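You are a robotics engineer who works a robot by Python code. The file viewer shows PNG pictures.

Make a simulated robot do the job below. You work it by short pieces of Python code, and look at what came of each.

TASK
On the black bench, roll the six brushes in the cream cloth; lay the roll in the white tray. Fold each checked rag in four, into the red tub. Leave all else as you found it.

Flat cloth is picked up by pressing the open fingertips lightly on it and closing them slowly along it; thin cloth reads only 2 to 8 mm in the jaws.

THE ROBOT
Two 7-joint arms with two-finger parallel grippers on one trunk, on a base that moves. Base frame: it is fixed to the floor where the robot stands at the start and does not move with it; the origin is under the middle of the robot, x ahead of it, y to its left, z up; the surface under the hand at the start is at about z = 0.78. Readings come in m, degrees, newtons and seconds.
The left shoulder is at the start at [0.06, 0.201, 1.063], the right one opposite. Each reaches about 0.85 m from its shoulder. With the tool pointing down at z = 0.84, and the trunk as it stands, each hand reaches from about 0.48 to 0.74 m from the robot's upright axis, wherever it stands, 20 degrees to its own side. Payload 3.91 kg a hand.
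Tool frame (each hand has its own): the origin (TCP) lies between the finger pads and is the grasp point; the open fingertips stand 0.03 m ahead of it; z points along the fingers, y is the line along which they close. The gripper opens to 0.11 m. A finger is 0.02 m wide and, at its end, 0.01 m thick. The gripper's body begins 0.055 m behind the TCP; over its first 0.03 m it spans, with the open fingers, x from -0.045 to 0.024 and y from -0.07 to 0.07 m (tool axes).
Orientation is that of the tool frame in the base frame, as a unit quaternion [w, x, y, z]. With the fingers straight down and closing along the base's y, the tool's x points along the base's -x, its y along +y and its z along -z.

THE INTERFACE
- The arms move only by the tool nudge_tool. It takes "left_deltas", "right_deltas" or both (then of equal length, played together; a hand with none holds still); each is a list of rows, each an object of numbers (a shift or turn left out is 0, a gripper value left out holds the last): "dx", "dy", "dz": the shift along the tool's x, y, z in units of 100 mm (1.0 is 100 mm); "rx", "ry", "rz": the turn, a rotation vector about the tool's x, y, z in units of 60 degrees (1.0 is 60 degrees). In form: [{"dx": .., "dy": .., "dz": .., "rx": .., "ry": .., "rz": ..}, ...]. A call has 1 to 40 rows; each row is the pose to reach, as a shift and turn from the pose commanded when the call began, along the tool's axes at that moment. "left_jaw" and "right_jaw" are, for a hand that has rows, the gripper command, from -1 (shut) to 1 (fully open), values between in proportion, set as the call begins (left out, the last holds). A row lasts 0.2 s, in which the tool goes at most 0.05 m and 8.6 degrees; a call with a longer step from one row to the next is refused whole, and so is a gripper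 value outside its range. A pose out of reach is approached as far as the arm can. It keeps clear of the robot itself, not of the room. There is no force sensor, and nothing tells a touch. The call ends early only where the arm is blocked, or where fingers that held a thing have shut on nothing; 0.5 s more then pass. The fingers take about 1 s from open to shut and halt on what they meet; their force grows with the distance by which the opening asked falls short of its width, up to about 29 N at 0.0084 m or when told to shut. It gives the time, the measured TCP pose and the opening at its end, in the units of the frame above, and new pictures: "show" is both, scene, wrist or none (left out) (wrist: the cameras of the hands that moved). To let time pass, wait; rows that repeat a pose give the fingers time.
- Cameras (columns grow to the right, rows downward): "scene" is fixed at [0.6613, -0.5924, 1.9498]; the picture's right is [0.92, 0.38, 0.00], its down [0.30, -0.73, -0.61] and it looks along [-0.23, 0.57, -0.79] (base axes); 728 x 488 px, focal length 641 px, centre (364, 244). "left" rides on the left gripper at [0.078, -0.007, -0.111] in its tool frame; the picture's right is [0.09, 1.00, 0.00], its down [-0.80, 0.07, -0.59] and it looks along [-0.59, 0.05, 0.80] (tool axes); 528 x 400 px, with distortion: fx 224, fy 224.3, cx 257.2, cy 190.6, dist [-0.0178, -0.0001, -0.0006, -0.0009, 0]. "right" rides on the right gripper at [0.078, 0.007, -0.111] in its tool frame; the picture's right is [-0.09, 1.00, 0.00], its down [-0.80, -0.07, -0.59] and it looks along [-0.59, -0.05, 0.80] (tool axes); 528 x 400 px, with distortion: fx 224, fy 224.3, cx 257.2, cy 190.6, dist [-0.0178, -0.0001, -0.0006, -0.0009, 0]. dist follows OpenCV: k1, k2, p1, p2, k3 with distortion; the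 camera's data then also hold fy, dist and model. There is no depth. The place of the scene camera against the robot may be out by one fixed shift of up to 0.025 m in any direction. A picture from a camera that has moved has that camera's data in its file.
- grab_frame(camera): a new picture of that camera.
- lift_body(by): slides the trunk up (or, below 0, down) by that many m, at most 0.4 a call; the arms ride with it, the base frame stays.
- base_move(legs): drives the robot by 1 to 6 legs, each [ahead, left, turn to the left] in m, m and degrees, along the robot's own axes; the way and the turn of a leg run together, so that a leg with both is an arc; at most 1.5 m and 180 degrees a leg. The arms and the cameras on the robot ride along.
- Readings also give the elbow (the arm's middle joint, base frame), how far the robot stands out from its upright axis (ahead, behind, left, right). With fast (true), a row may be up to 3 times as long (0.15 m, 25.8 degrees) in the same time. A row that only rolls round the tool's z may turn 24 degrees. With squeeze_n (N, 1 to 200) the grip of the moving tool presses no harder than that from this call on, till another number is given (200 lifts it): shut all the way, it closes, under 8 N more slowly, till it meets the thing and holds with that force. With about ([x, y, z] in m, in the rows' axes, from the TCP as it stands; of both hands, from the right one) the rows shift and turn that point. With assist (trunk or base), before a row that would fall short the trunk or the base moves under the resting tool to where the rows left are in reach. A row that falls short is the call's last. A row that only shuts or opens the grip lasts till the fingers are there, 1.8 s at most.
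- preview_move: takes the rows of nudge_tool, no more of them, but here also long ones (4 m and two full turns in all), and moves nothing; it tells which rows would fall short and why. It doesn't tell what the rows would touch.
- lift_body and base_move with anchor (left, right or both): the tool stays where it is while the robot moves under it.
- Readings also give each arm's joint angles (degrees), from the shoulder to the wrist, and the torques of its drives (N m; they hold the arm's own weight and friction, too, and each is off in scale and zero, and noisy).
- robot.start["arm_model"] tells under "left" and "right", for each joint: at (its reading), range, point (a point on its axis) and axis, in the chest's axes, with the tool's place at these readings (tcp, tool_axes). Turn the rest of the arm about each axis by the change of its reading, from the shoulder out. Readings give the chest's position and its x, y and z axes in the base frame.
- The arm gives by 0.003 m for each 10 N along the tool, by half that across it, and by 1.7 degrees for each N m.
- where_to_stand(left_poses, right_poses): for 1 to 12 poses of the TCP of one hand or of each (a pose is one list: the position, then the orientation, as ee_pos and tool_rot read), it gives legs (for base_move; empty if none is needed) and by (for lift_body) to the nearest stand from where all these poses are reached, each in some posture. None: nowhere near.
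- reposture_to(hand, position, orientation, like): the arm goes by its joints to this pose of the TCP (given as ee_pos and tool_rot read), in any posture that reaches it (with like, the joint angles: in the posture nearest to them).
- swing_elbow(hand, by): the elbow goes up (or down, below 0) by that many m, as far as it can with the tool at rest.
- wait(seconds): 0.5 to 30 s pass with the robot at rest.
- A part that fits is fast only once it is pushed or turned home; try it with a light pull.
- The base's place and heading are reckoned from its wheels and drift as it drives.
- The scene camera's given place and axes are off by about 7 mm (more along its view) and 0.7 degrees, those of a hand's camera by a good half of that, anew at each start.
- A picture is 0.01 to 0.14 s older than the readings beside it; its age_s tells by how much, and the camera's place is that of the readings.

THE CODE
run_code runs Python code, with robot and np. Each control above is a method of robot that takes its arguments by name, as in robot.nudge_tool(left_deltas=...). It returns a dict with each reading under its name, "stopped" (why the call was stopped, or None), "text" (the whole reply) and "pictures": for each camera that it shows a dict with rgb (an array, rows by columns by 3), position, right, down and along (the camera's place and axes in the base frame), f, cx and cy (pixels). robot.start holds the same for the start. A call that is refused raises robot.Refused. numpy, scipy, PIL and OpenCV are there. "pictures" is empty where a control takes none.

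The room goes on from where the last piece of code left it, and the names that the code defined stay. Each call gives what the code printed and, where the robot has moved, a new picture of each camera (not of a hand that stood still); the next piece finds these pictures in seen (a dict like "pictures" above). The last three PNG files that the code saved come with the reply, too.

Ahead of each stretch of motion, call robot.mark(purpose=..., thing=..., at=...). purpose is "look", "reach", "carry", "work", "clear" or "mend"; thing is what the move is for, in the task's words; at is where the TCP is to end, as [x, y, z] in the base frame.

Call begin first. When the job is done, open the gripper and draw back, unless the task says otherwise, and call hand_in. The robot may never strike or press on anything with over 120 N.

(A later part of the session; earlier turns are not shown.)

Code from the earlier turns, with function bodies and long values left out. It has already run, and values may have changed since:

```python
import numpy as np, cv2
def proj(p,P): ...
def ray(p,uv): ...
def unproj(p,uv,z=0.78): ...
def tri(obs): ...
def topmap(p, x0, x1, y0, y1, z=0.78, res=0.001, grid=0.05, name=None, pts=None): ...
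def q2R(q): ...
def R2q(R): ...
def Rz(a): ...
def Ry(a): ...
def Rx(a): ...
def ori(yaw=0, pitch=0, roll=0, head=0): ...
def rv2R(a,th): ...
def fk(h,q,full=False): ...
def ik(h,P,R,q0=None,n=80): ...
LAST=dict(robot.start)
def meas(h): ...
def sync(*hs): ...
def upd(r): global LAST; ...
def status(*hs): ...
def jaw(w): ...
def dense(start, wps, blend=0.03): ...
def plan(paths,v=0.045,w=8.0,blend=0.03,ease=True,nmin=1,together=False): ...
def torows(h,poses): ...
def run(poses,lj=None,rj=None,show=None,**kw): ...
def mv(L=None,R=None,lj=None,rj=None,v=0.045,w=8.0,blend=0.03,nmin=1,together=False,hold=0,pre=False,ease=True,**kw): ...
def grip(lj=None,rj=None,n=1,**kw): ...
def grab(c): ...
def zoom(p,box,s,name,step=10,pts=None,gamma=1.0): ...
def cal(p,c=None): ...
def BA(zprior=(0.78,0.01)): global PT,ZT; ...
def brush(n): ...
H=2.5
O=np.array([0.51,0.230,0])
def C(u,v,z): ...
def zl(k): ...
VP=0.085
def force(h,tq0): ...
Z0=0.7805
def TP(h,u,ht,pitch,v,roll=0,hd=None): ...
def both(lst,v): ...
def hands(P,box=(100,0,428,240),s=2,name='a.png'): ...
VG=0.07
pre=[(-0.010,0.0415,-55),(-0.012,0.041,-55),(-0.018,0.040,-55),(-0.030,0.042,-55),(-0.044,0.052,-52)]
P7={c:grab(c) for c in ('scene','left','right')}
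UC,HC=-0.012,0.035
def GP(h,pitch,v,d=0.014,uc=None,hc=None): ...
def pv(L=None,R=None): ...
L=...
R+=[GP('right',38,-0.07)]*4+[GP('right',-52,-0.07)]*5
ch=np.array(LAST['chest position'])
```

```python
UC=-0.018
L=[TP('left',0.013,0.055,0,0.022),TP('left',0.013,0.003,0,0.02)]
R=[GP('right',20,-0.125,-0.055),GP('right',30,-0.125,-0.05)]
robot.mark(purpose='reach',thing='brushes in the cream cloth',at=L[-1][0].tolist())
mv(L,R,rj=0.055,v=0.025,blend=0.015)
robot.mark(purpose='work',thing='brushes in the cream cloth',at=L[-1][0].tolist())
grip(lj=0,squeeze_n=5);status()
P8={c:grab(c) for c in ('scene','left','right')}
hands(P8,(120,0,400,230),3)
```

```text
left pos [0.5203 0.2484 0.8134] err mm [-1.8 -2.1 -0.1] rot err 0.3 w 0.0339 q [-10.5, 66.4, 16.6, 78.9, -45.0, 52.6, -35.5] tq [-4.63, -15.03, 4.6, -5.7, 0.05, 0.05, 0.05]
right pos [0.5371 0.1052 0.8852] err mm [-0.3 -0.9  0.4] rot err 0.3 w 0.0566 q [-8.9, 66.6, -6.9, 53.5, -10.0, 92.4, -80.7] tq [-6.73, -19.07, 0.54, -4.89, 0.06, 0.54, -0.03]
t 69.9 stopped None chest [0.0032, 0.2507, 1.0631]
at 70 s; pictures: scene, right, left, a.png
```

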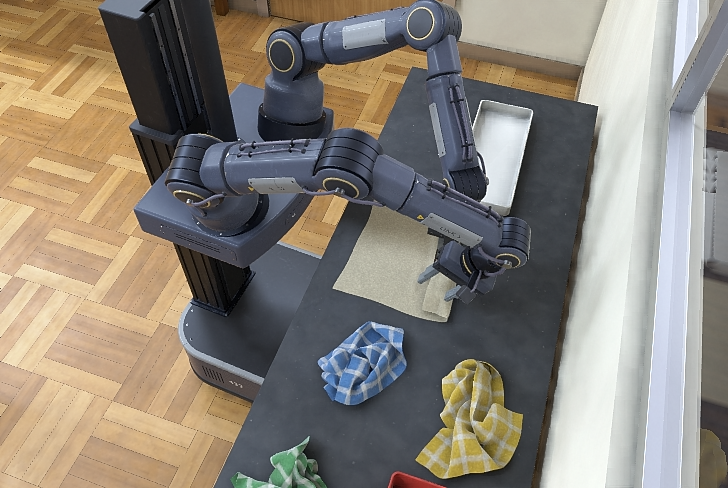

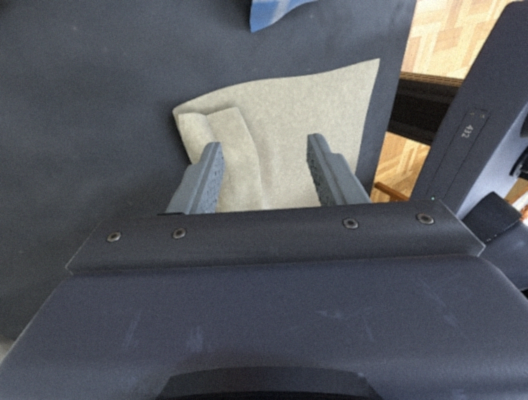

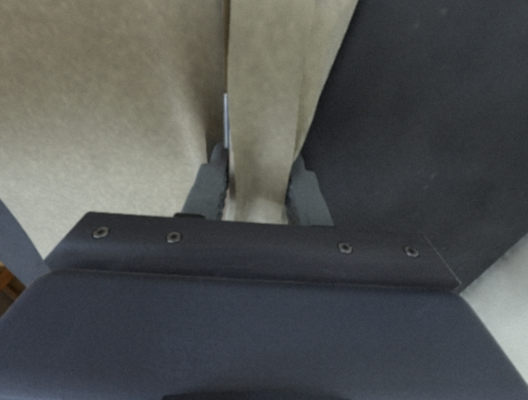

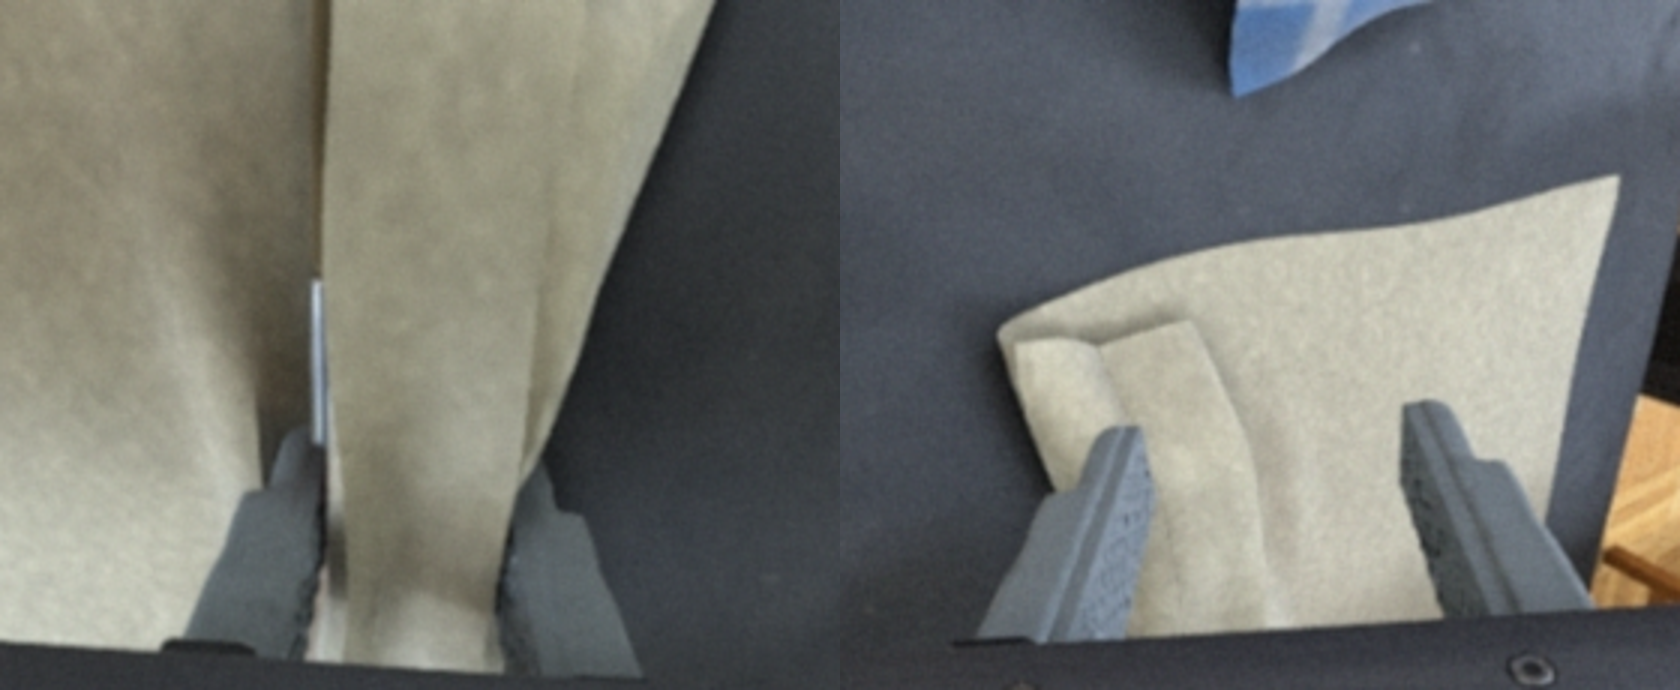

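```python
L=[TP('left',0.012,0.010,-6,0.02),GP('left',-30,0.02,0.0125,uc=-0.005,hc=0.031),GP('left',-52,0.02,0.0125)]
R=[GP('right',32,-0.12,-0.05),GP('right',35,-0.10,-0.048),GP('right',38,-0.07,-0.04)]
robot.mark(purpose='work',thing='brushes in the cream cloth',at=L[-1][0].tolist())
mv(L,R,lj=0,v=0.015,w=7,blend=0.01,together=True,squeeze_n=28);status()
P8={c:grab(c) for c in ('scene','left','right')}
hands(P8,(120,0,400,230),3)
zoom(P8['scene'],(330,170,540,350),6,'b.png',0);
```

```text
left pos [0.4756 0.2463 0.8264] err mm [-1.8 -2.3  0.1] rot err 0.4 w 0.0324 q [-43.4, 67.0, -11.6, 115.8, -130.5, 48.4, 75.8] tq [-2.93, -12.59, -0.07, -2.58, -0.2, 0.65, 0.04]
right pos [0.5375 0.1597 0.871 ] err mm [-0.6 -1.5  0.3] rot err 0.3 w 0.0566 q [-11.3, 78.0, -5.1, 38.4, -7.1, 105.0, -77.0] tq [-6.62, -20.31, 0.65, -5.47, 0.18, 0.71, -0.04]
t 72.0 stopped None chest [0.0029, 0.2505, 1.0625]
at 72 s; pictures: scene, right, left, a.png, b.png
```

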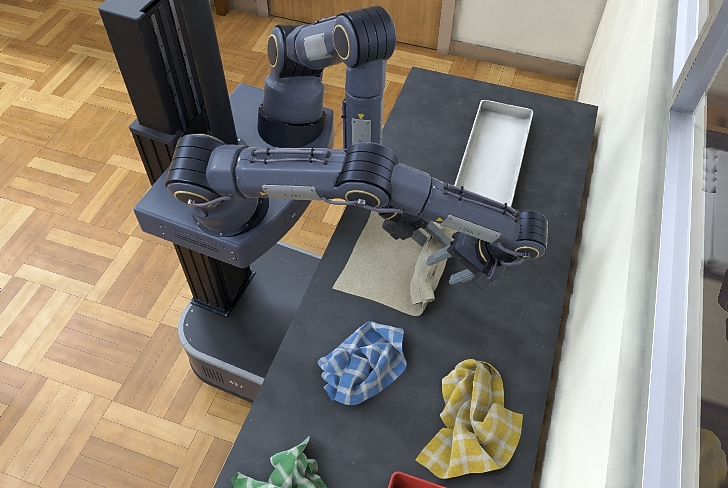

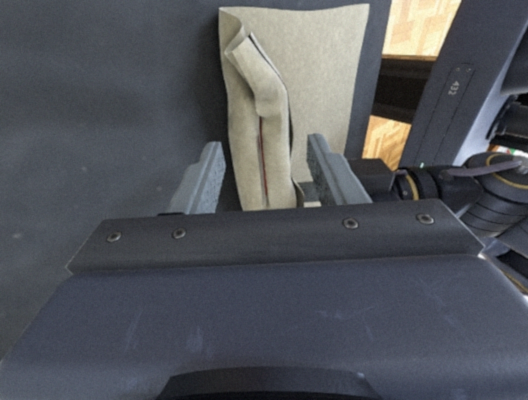

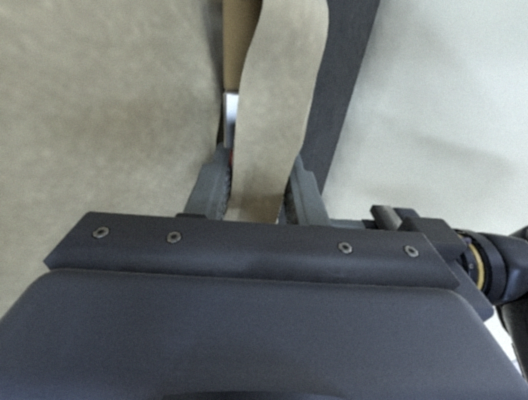

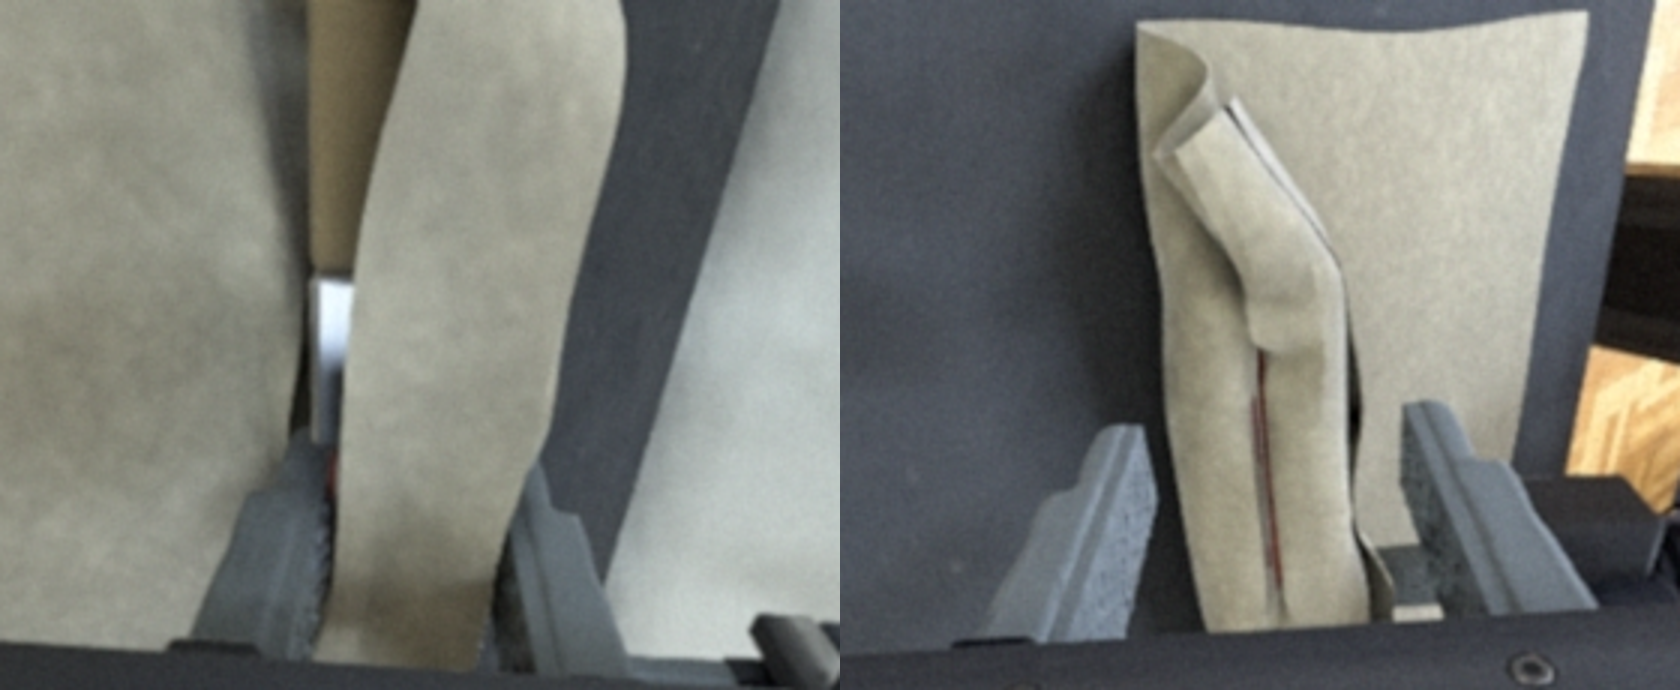

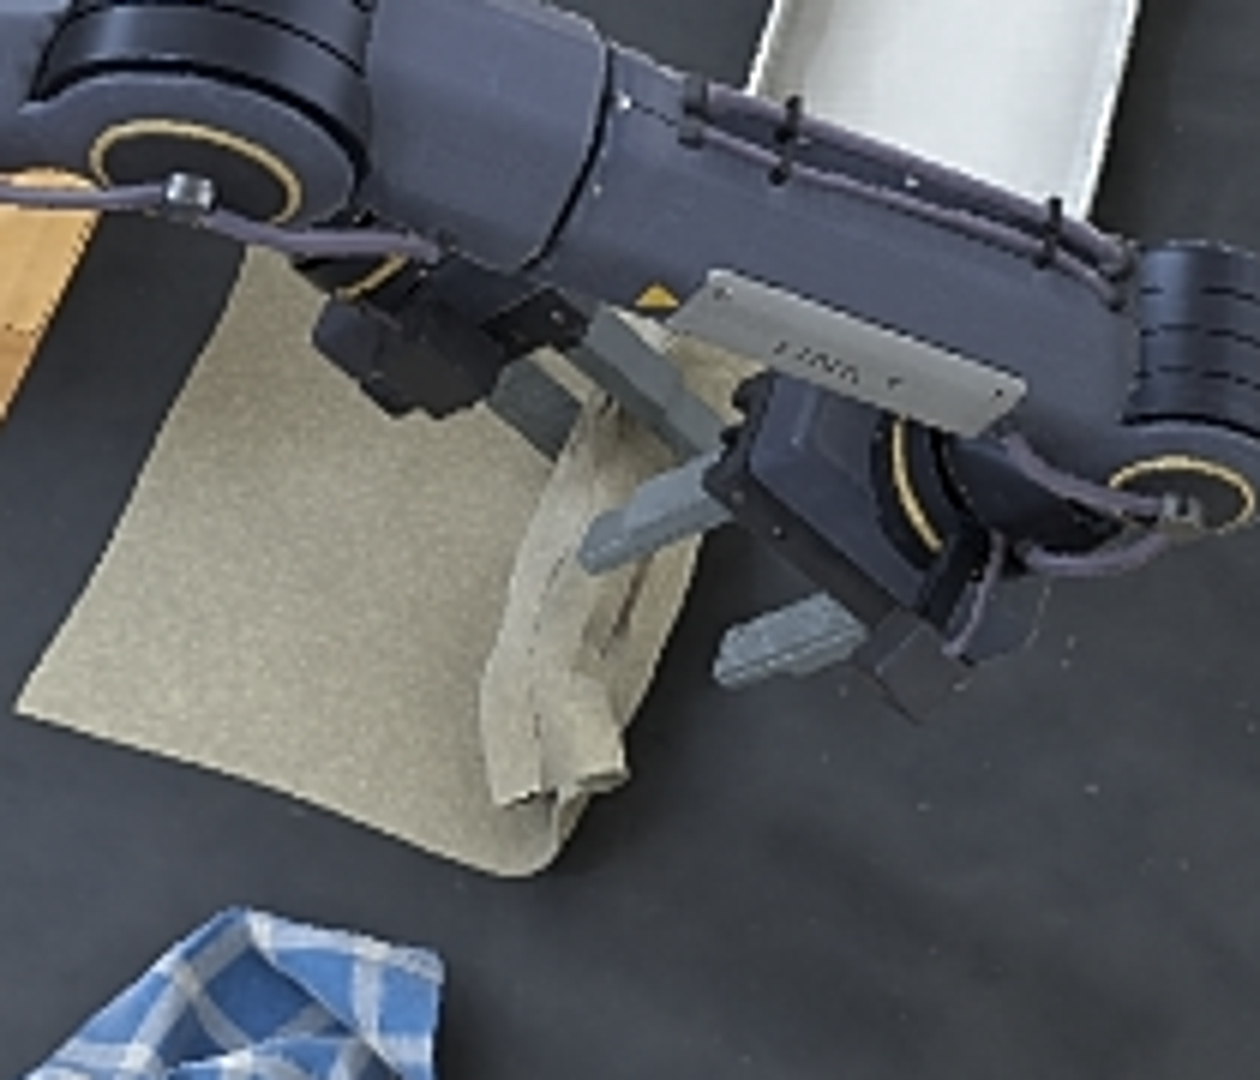

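```python
def tips(pose,w):
    t,R=pose;return [t+R@np.array([x,y,0.03]) for y in(-w/2-0.01,-w/2,w/2,w/2+0.01) for x in(-0.01,0.01)]
pr=cal(P8['right']);pl_=cal(P8['left'])
t,R=meas('left');box=[t+R@np.array([x,y,z]) for x in(-0.12,-0.09,0.05,0.08) for y in(-0.017,0.017) for z in(0.033,0.002)]
zoom(pr,(180,0,360,220),6,'a.png',10,list(proj(pr,tips(GP('right',38,-0.07),0.055)))+list(proj(pr,box)),gamma=0.8)
zoom(pl_,(170,0,350,230),6,'b.png',10,proj(pl_,box),gamma=0.8);
```

```text
at 72 s; pictures: a.png, b.png
```

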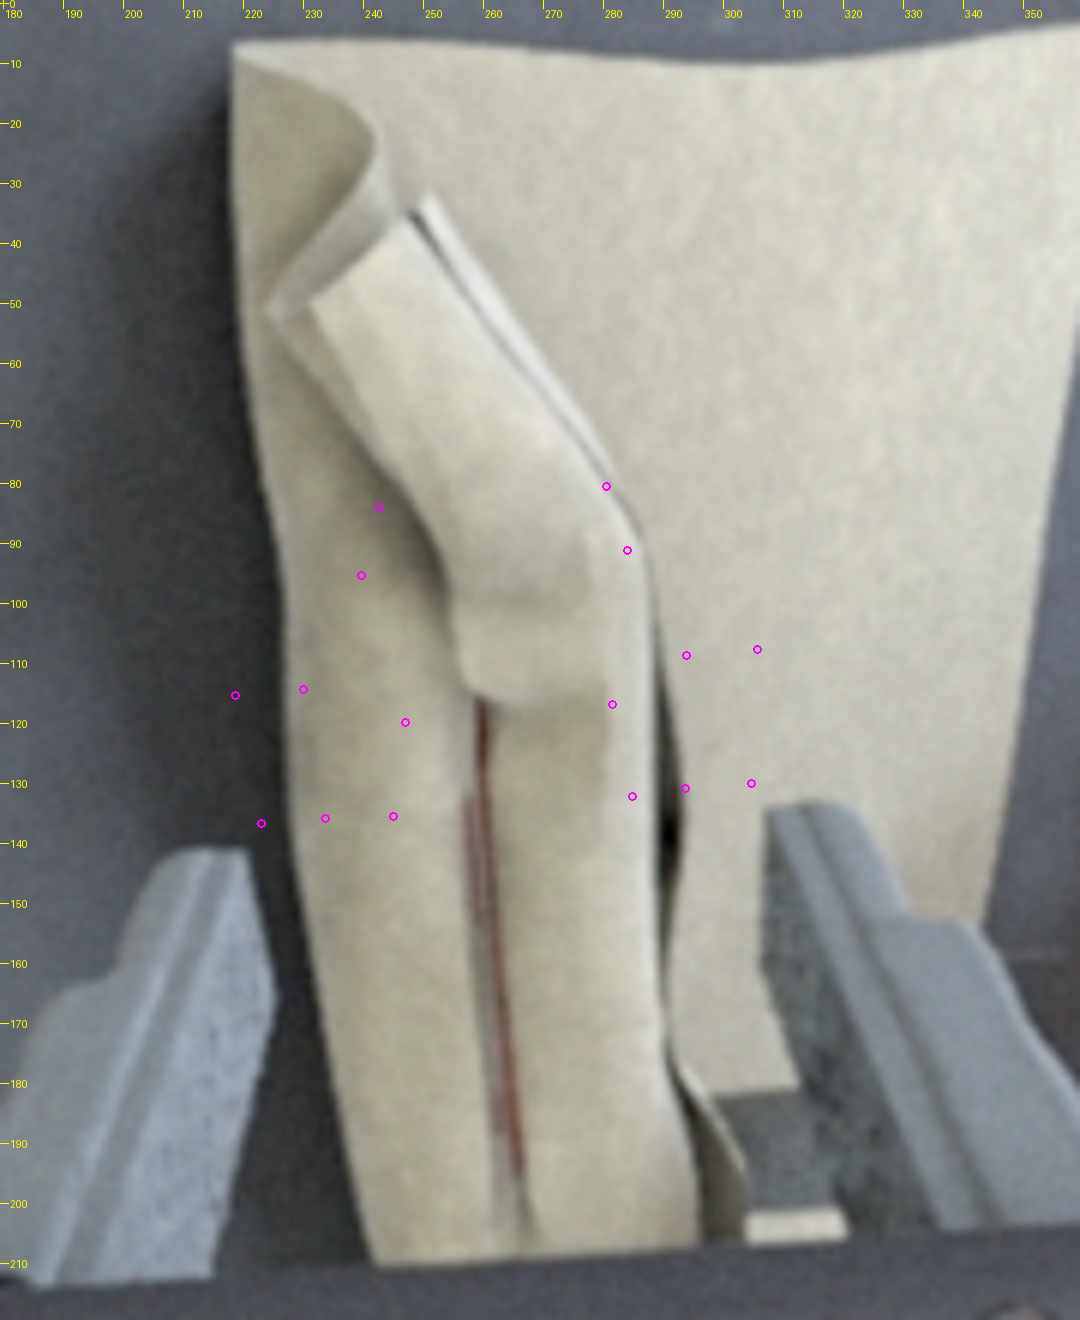

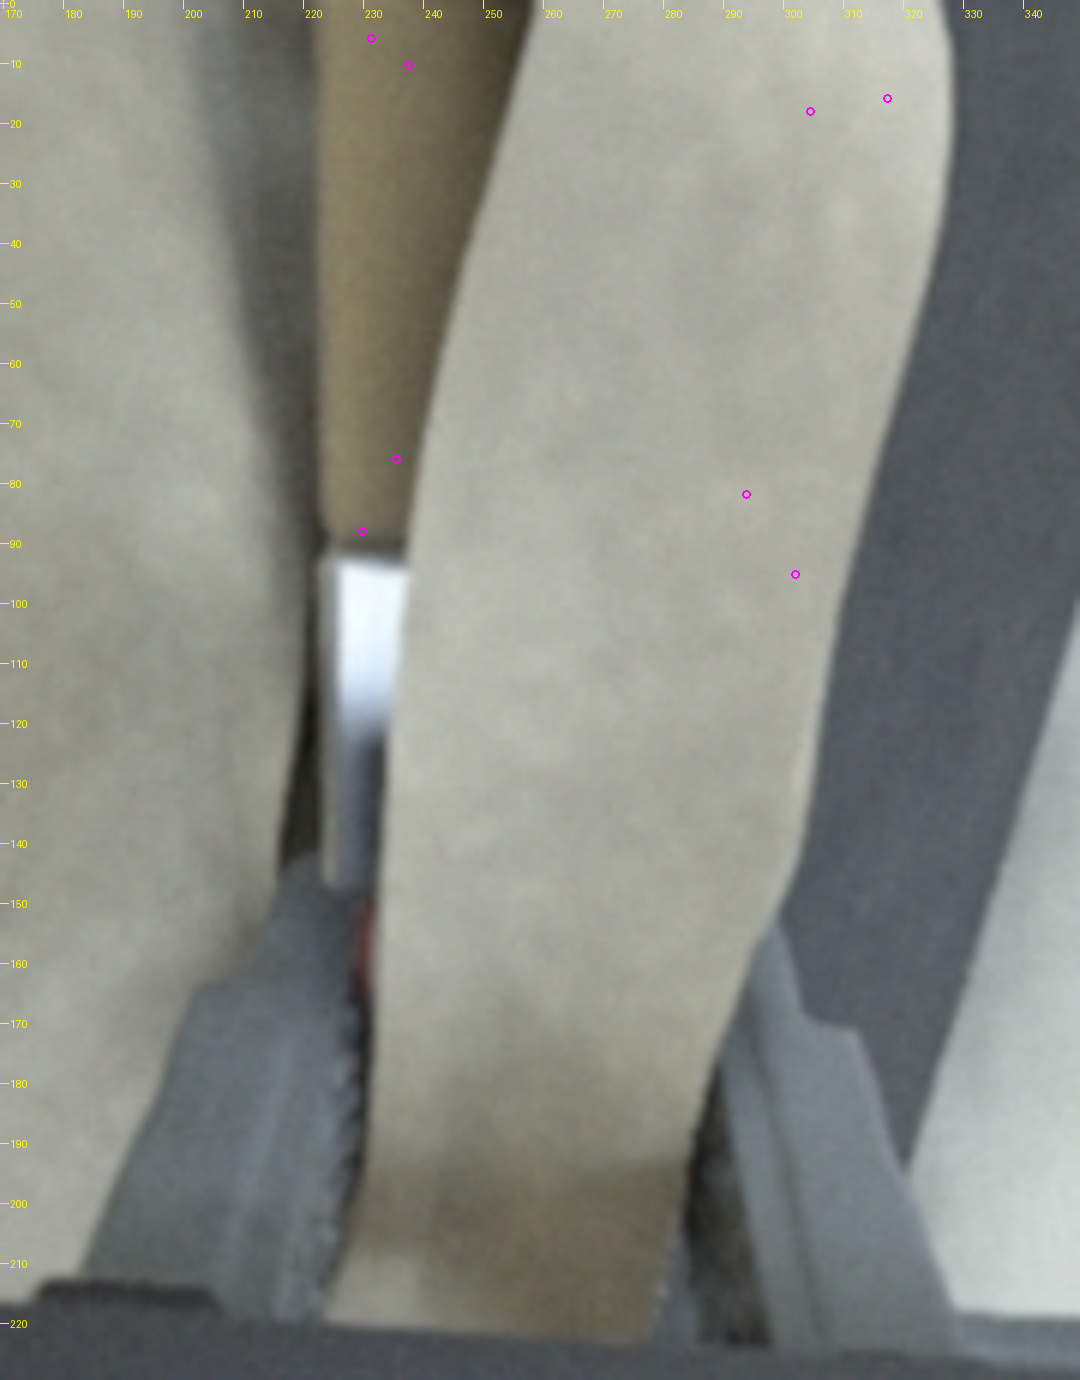

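```python
sc=cal(P8['scene'])
zoom(P8['scene'],(400,230,470,325),14,'a.png',10,gamma=0.9)
d1,d2=ray(pr,[(260,118),(265.8,195)]);n=np.cross(d1,d2)
for uv in [(435.8,265.5),(433.6,273.5),(431.6,279)]:
    d=ray(sc,uv)[0];s=((pr['position']-sc['position'])@n)/(d@n);X=sc['position']+s*d
    print(X,'in left tool',np.round(R.T@(X-t),4))
```

```text
[0.50517768 0.18264702 0.82726447] in left tool [-0.0648  0.0176  0.0205]
[0.50803542 0.15926547 0.83009413] in left tool [-0.0882  0.0211  0.0202]
[0.50880734 0.14415637 0.83047833] in left tool [-0.1034  0.0216  0.0201]
at 72 s; pictures: a.png
```

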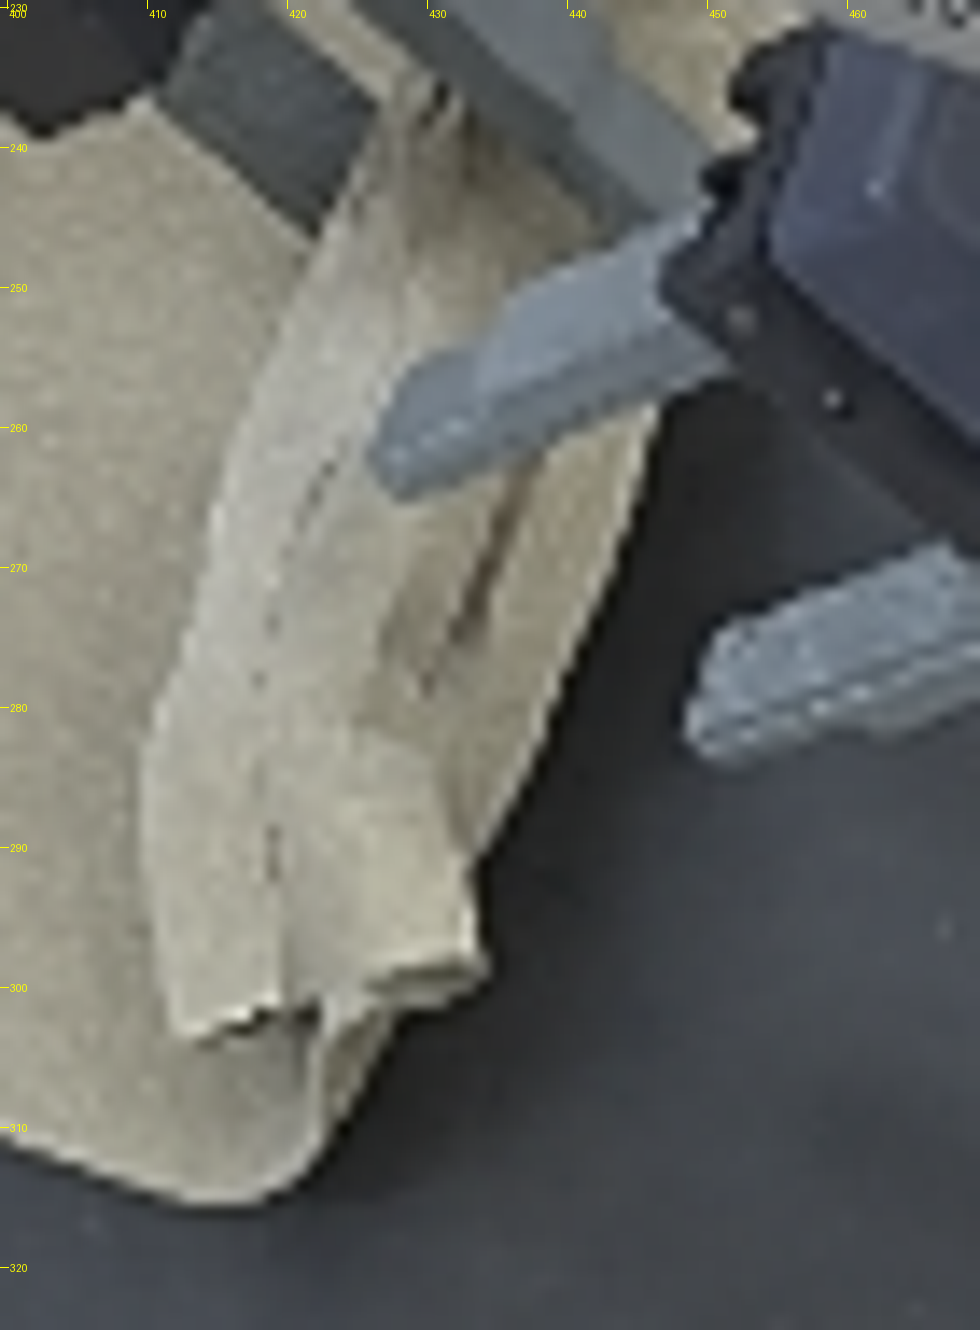

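```python
robot.mark(purpose='work',thing='brushes in the cream cloth',at=GP('right',38,-0.07)[0].tolist())
mv(R=[GP('right',38,-0.07,0.0135)],v=0.018)
grip(rj=0,squeeze_n=20);status()
P9={c:grab(c) for c in ('scene','left','right')}
hands(P9,(120,0,400,230),3)
zoom(P9['scene'],(330,170,540,350),6,'b.png',0);
```

```text
left pos [0.4764 0.2479 0.826 ] err mm [-1.  -0.7 -0.3] rot err 0.7 w 0.032 q [-43.2, 66.9, -11.6, 115.7, -130.0, 48.1, 75.5] tq [-4.32, -12.35, 1.72, -3.26, -0.71, 0.59, -0.07]
right pos [0.5048 0.1576 0.8285] err mm [-0.4 -2.1 -0. ] rot err 0.5 w 0.0316 q [-10.8, 76.0, -5.0, 51.5, -7.6, 94.0, -76.2] tq [-7.78, -18.84, 1.47, -5.22, 0.53, 0.43, 0.03]
t 74.8 stopped None chest [0.0028, 0.2506, 1.0625]
at 75 s; pictures: scene, right, a.png, b.png
```

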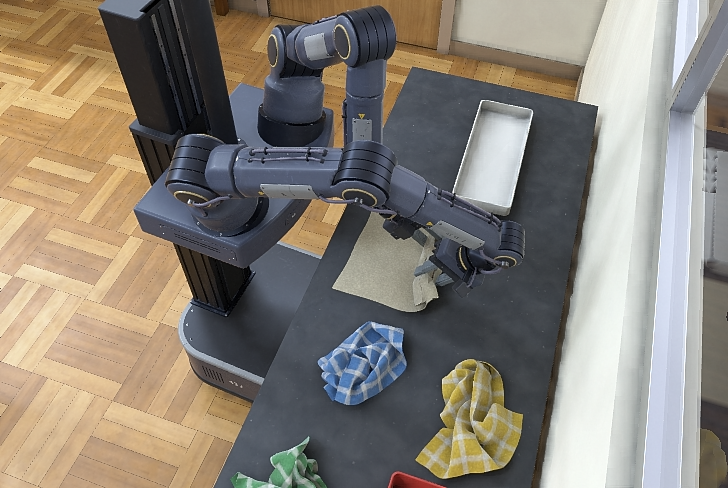

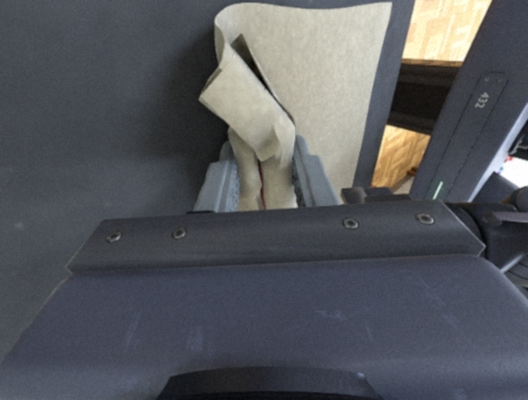

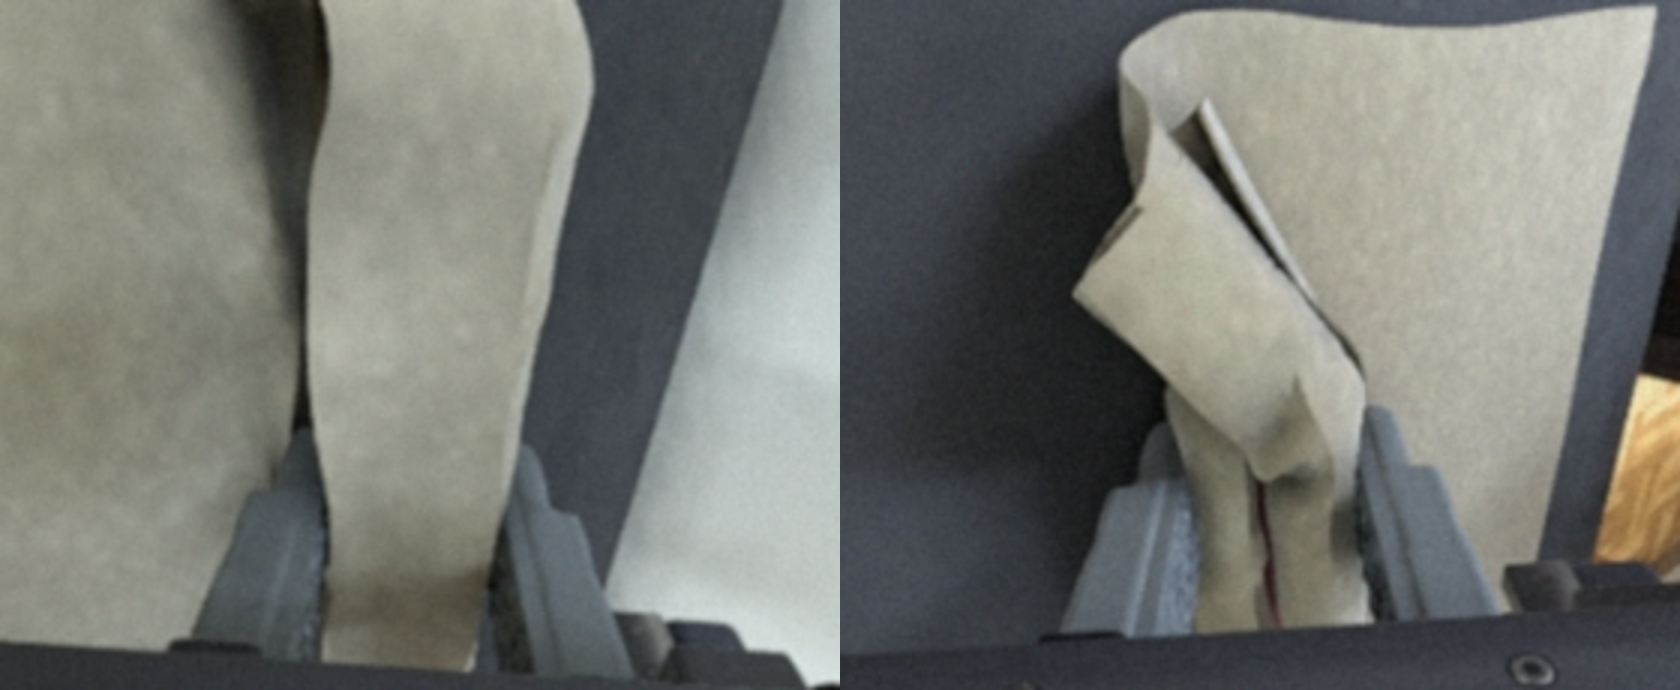

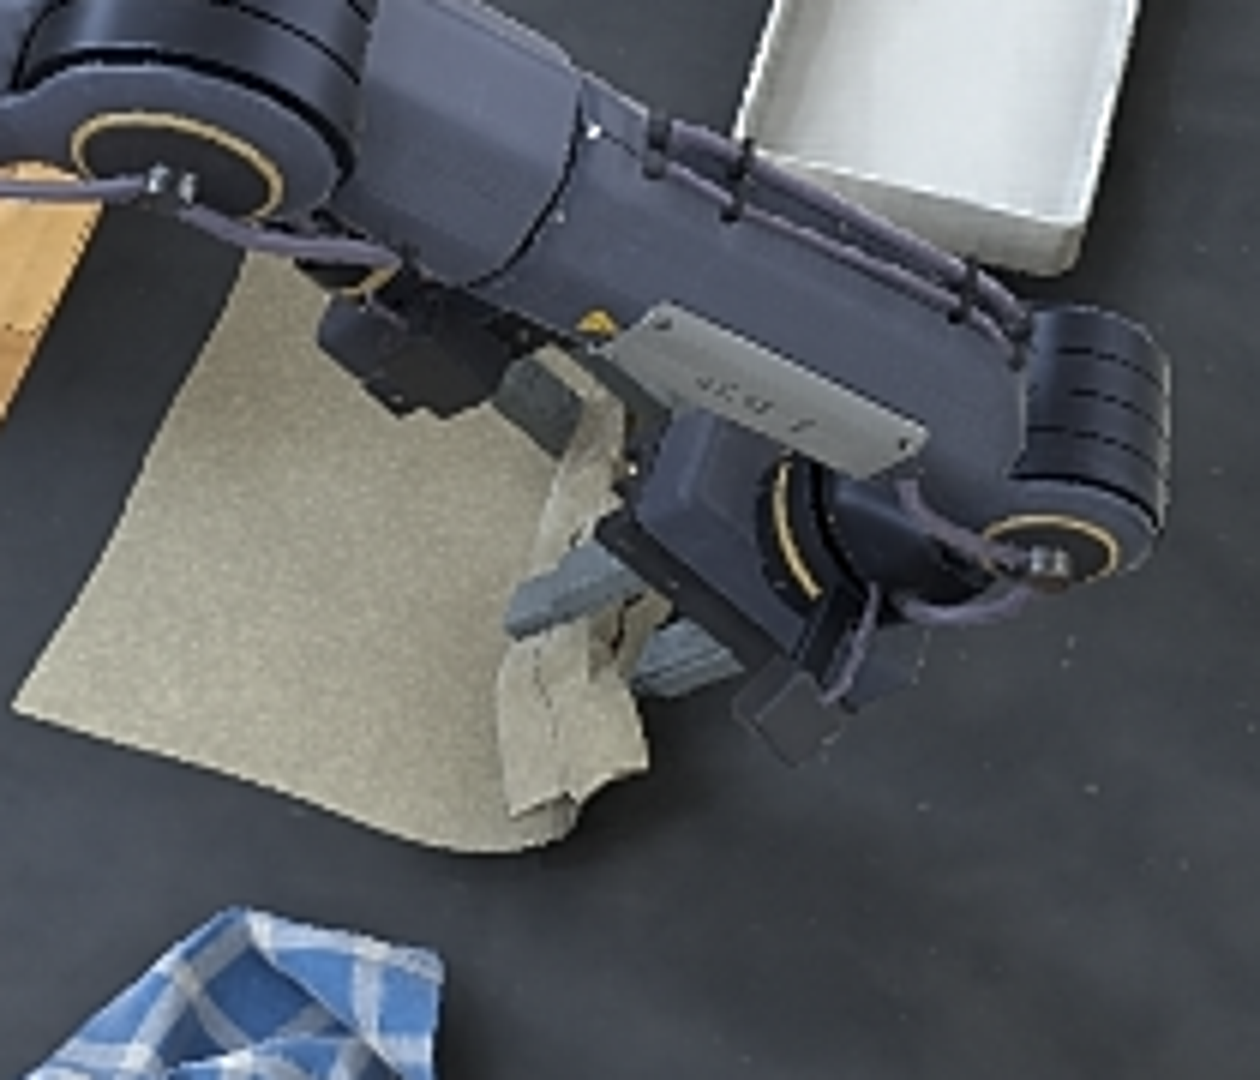

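```python
def release(h,v,pitch=-52,w=0.043,d0=0.0125):
    ps=[GP(h,pitch,v,d0)]*2+[GP(h,pitch,v,d) for d in (d0-0.008,d0-0.025,-0.036)]
    run({h:ps},**{h[0]+'j':w})
robot.mark(purpose='work',thing='brushes in the cream cloth',at=GP('left',38,0.07)[0].tolist())
release('left',0.02)
L=[GP('left',-35,0.055,-0.048),GP('left',-10,0.08,-0.05),GP('left',15,0.08,-0.048),GP('left',38,0.07,-0.04)]
mv(L,lj=0.058,blend=0.02,w=8.3);status()
P9={c:grab(c) for c in ('scene','left','right')}
pl_=cal(P9['left'])
zoom(pl_,(160,0,360,230),5,'a.png',10,proj(pl_,tips(GP('left',38,0.07),0.058)),gamma=0.8)
zoom(P9['scene'],(330,170,540,350),6,'b.png',0);
```

```text
left pos [0.5309 0.2994 0.8706] err mm [-1.1 -1.6 -0.1] rot err 0.3 w 0.0581 q [-6.8, 78.9, 15.7, 39.6, -19.8, 104.3, -61.8] tq [-5.37, -17.76, 2.96, -5.78, 0.23, 0.45, 0.12]
right pos [0.5045 0.159  0.8289] err mm [-0.7 -0.7  0.4] rot err 0.2 w 0.0335 q [-10.9, 75.7, -5.0, 52.0, -7.5, 93.5, -75.9] tq [-6.98, -19.16, 0.81, -4.86, 0.2, 0.81, -0.03]
t 80.1 stopped None chest [0.0034, 0.251, 1.0627]
at 80 s; pictures: scene, left, a.png, b.png
```

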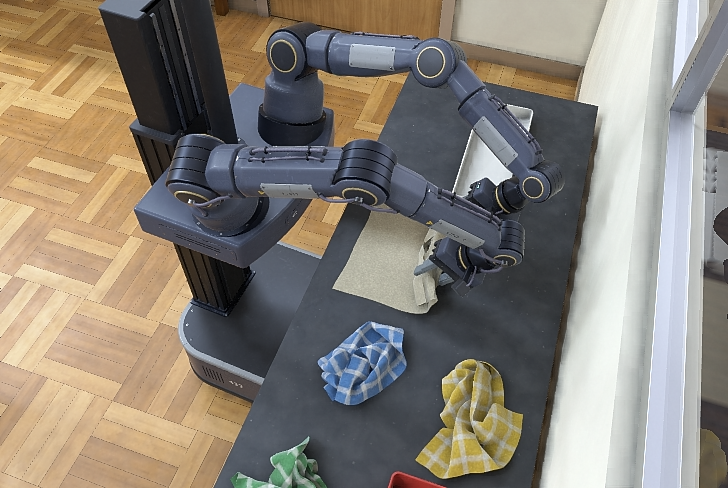

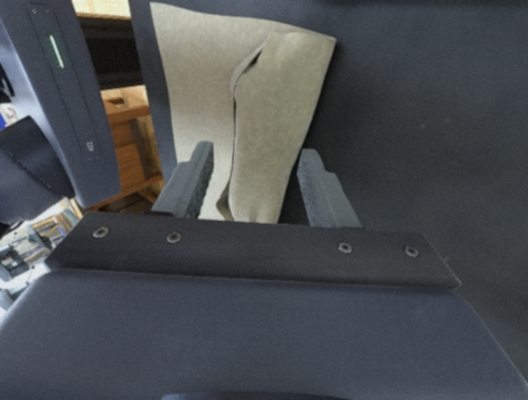

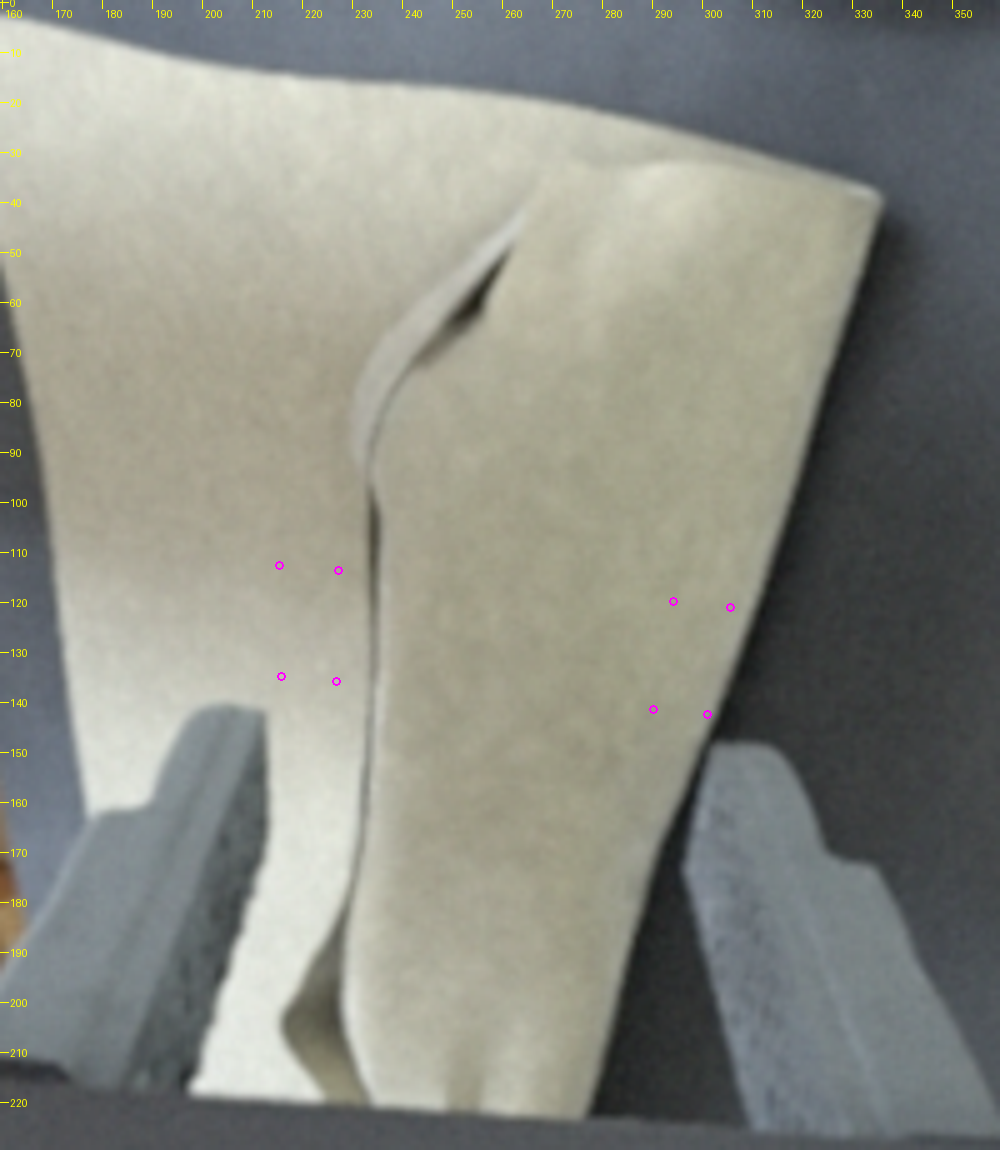

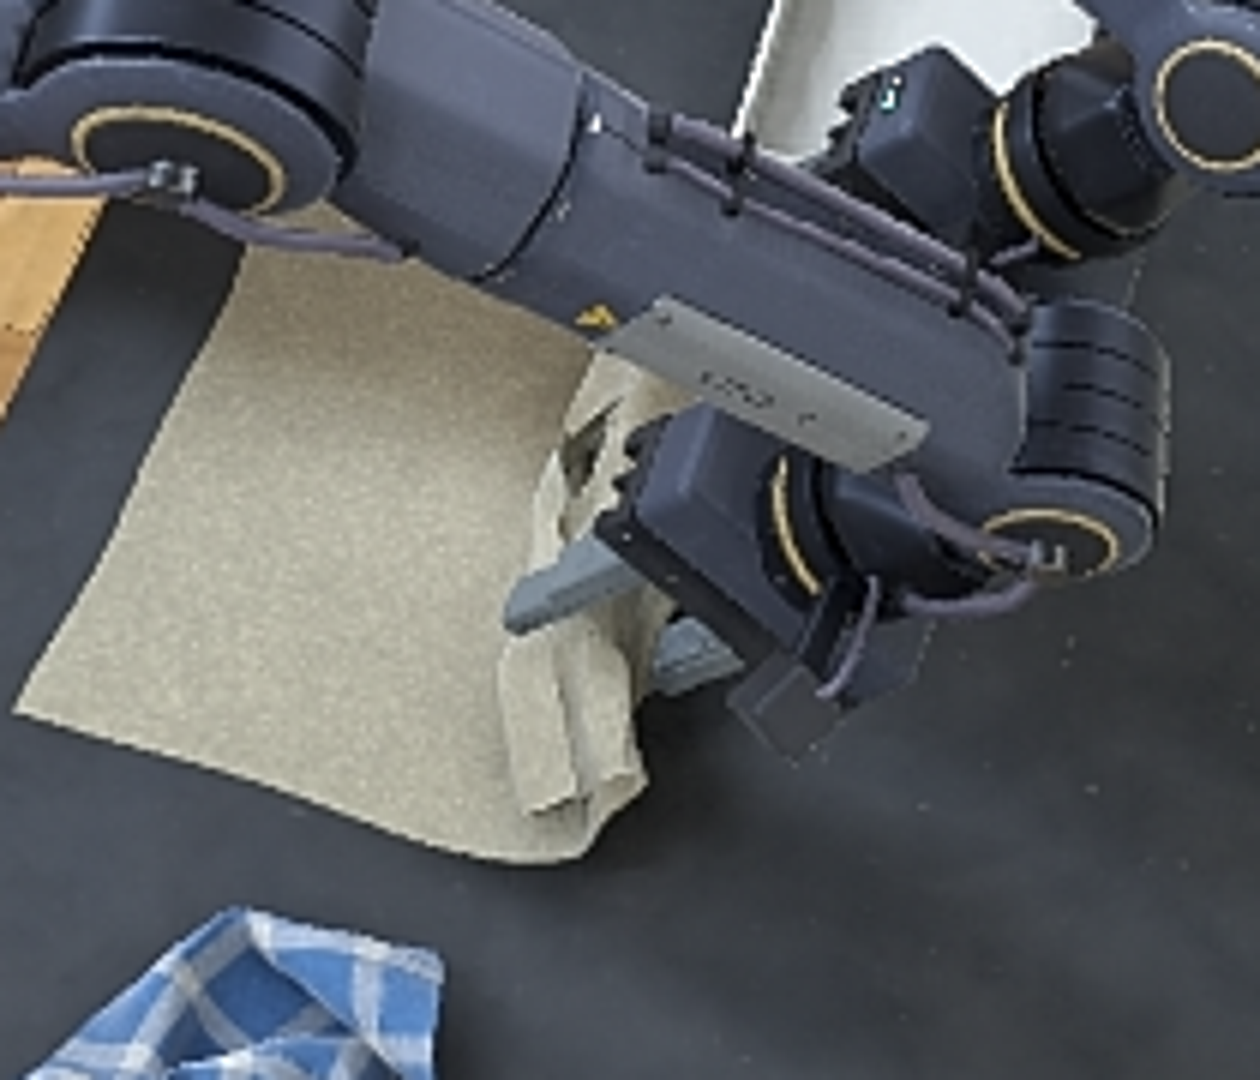

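```python
def toC(X): d=Rz(-H)@(np.asarray(X)-O);return np.round([d[0],d[1],X[2]-Z0],4)
for uv in [(336,39),(318,95),(306,130),(295,160),(283,195)]:
    print(uv,[toC(unproj(pl_,uv,Z0+h)).tolist() for h in (0.003,0.012)])
for uv in [(234,100),(233,140),(229,180)]:
    print(uv,[toC(unproj(pl_,uv,Z0+h)).tolist() for h in (0.03,0.045,0.058)])
P9['right']=grab('right');hands(P9,(120,0,400,230),3)
```

```text
(336, 39) [[0.0146, 0.1407, 0.003], [0.0183, 0.1408, 0.012]]
(318, 95) [[0.0111, 0.1034, 0.003], [0.0149, 0.1054, 0.012]]
(306, 130) [[0.0077, 0.0737, 0.003], [0.0117, 0.0772, 0.012]]
(295, 160) [[0.0034, 0.0424, 0.003], [0.0076, 0.0475, 0.012]]
(283, 195) [[-0.0018, -0.0029, 0.003], [0.0026, 0.0045, 0.012]]
(234, 100) [[-0.0529, 0.0887, 0.03], [-0.039, 0.0941, 0.045], [-0.0269, 0.0988, 0.058]]
(233, 140) [[-0.0528, 0.0513, 0.03], [-0.0389, 0.0605, 0.045], [-0.0268, 0.0684, 0.058]]
(229, 180) [[-0.0571, 0.0024, 0.03], [-0.0428, 0.0165, 0.045], [-0.0303, 0.0286, 0.058]]
at 80 s; pictures: a.png
```

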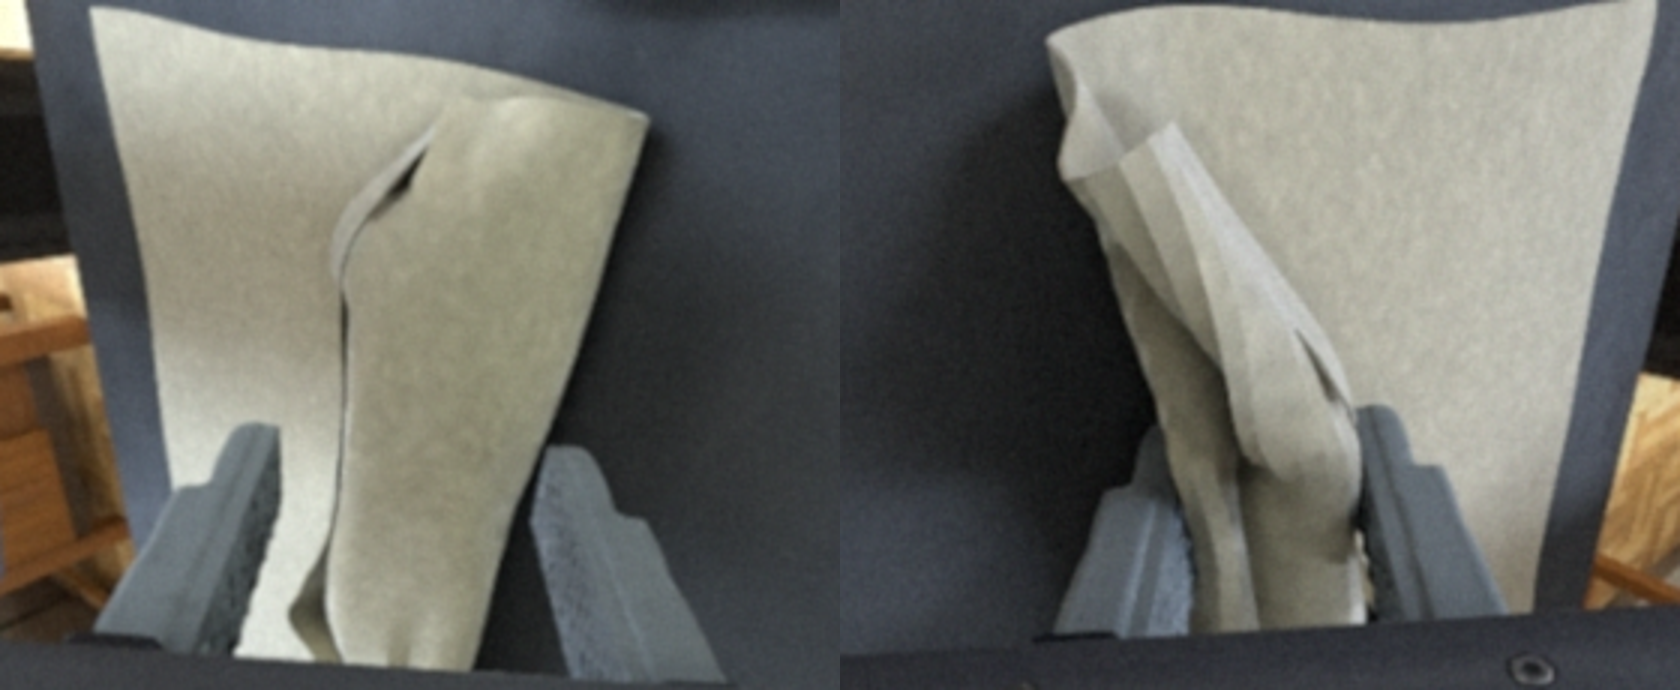

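```python
def GPo(h,pitch,v,d,off,uc=None,hc=None):
    uc=UC if uc is None else uc;hc=HC if hc is None else hc
    a=np.radians(pitch);return GP(h,pitch,v,d,uc+off*np.cos(a),hc-off*np.sin(a))
mv([GPo('left',38,0.07,-0.028,0.009),GPo('left',38,0.07,-0.001,0.009)],lj=0.074,v=0.015,blend=0.005)
mv([GP('left',38,0.07,0.0135)],lj=0.056,v=0.008)
grip(lj=0,squeeze_n=20);status()
P9={c:grab(c) for c in ('scene','left','right')}
hands(P9,(120,0,400,230),3)
```

```text
left pos [0.4979 0.2978 0.8286] err mm [-1.2 -1.8  0.1] rot err 0.3 w 0.0335 q [-4.9, 77.3, 15.2, 52.3, -20.0, 93.6, -59.6] tq [-4.25, -16.21, 3.15, -5.09, 0.15, 0.46, 0.0]
right pos [0.5046 0.1588 0.8289] err mm [-0.6 -0.9  0.4] rot err 0.3 w 0.0339 q [-10.9, 75.8, -5.0, 51.8, -7.5, 93.7, -76.0] tq [-6.76, -19.2, 0.6, -4.54, 0.08, 0.75, -0.01]
t 84.3 stopped None chest [0.0033, 0.251, 1.0627]
at 84 s; pictures: scene, left, a.png
```

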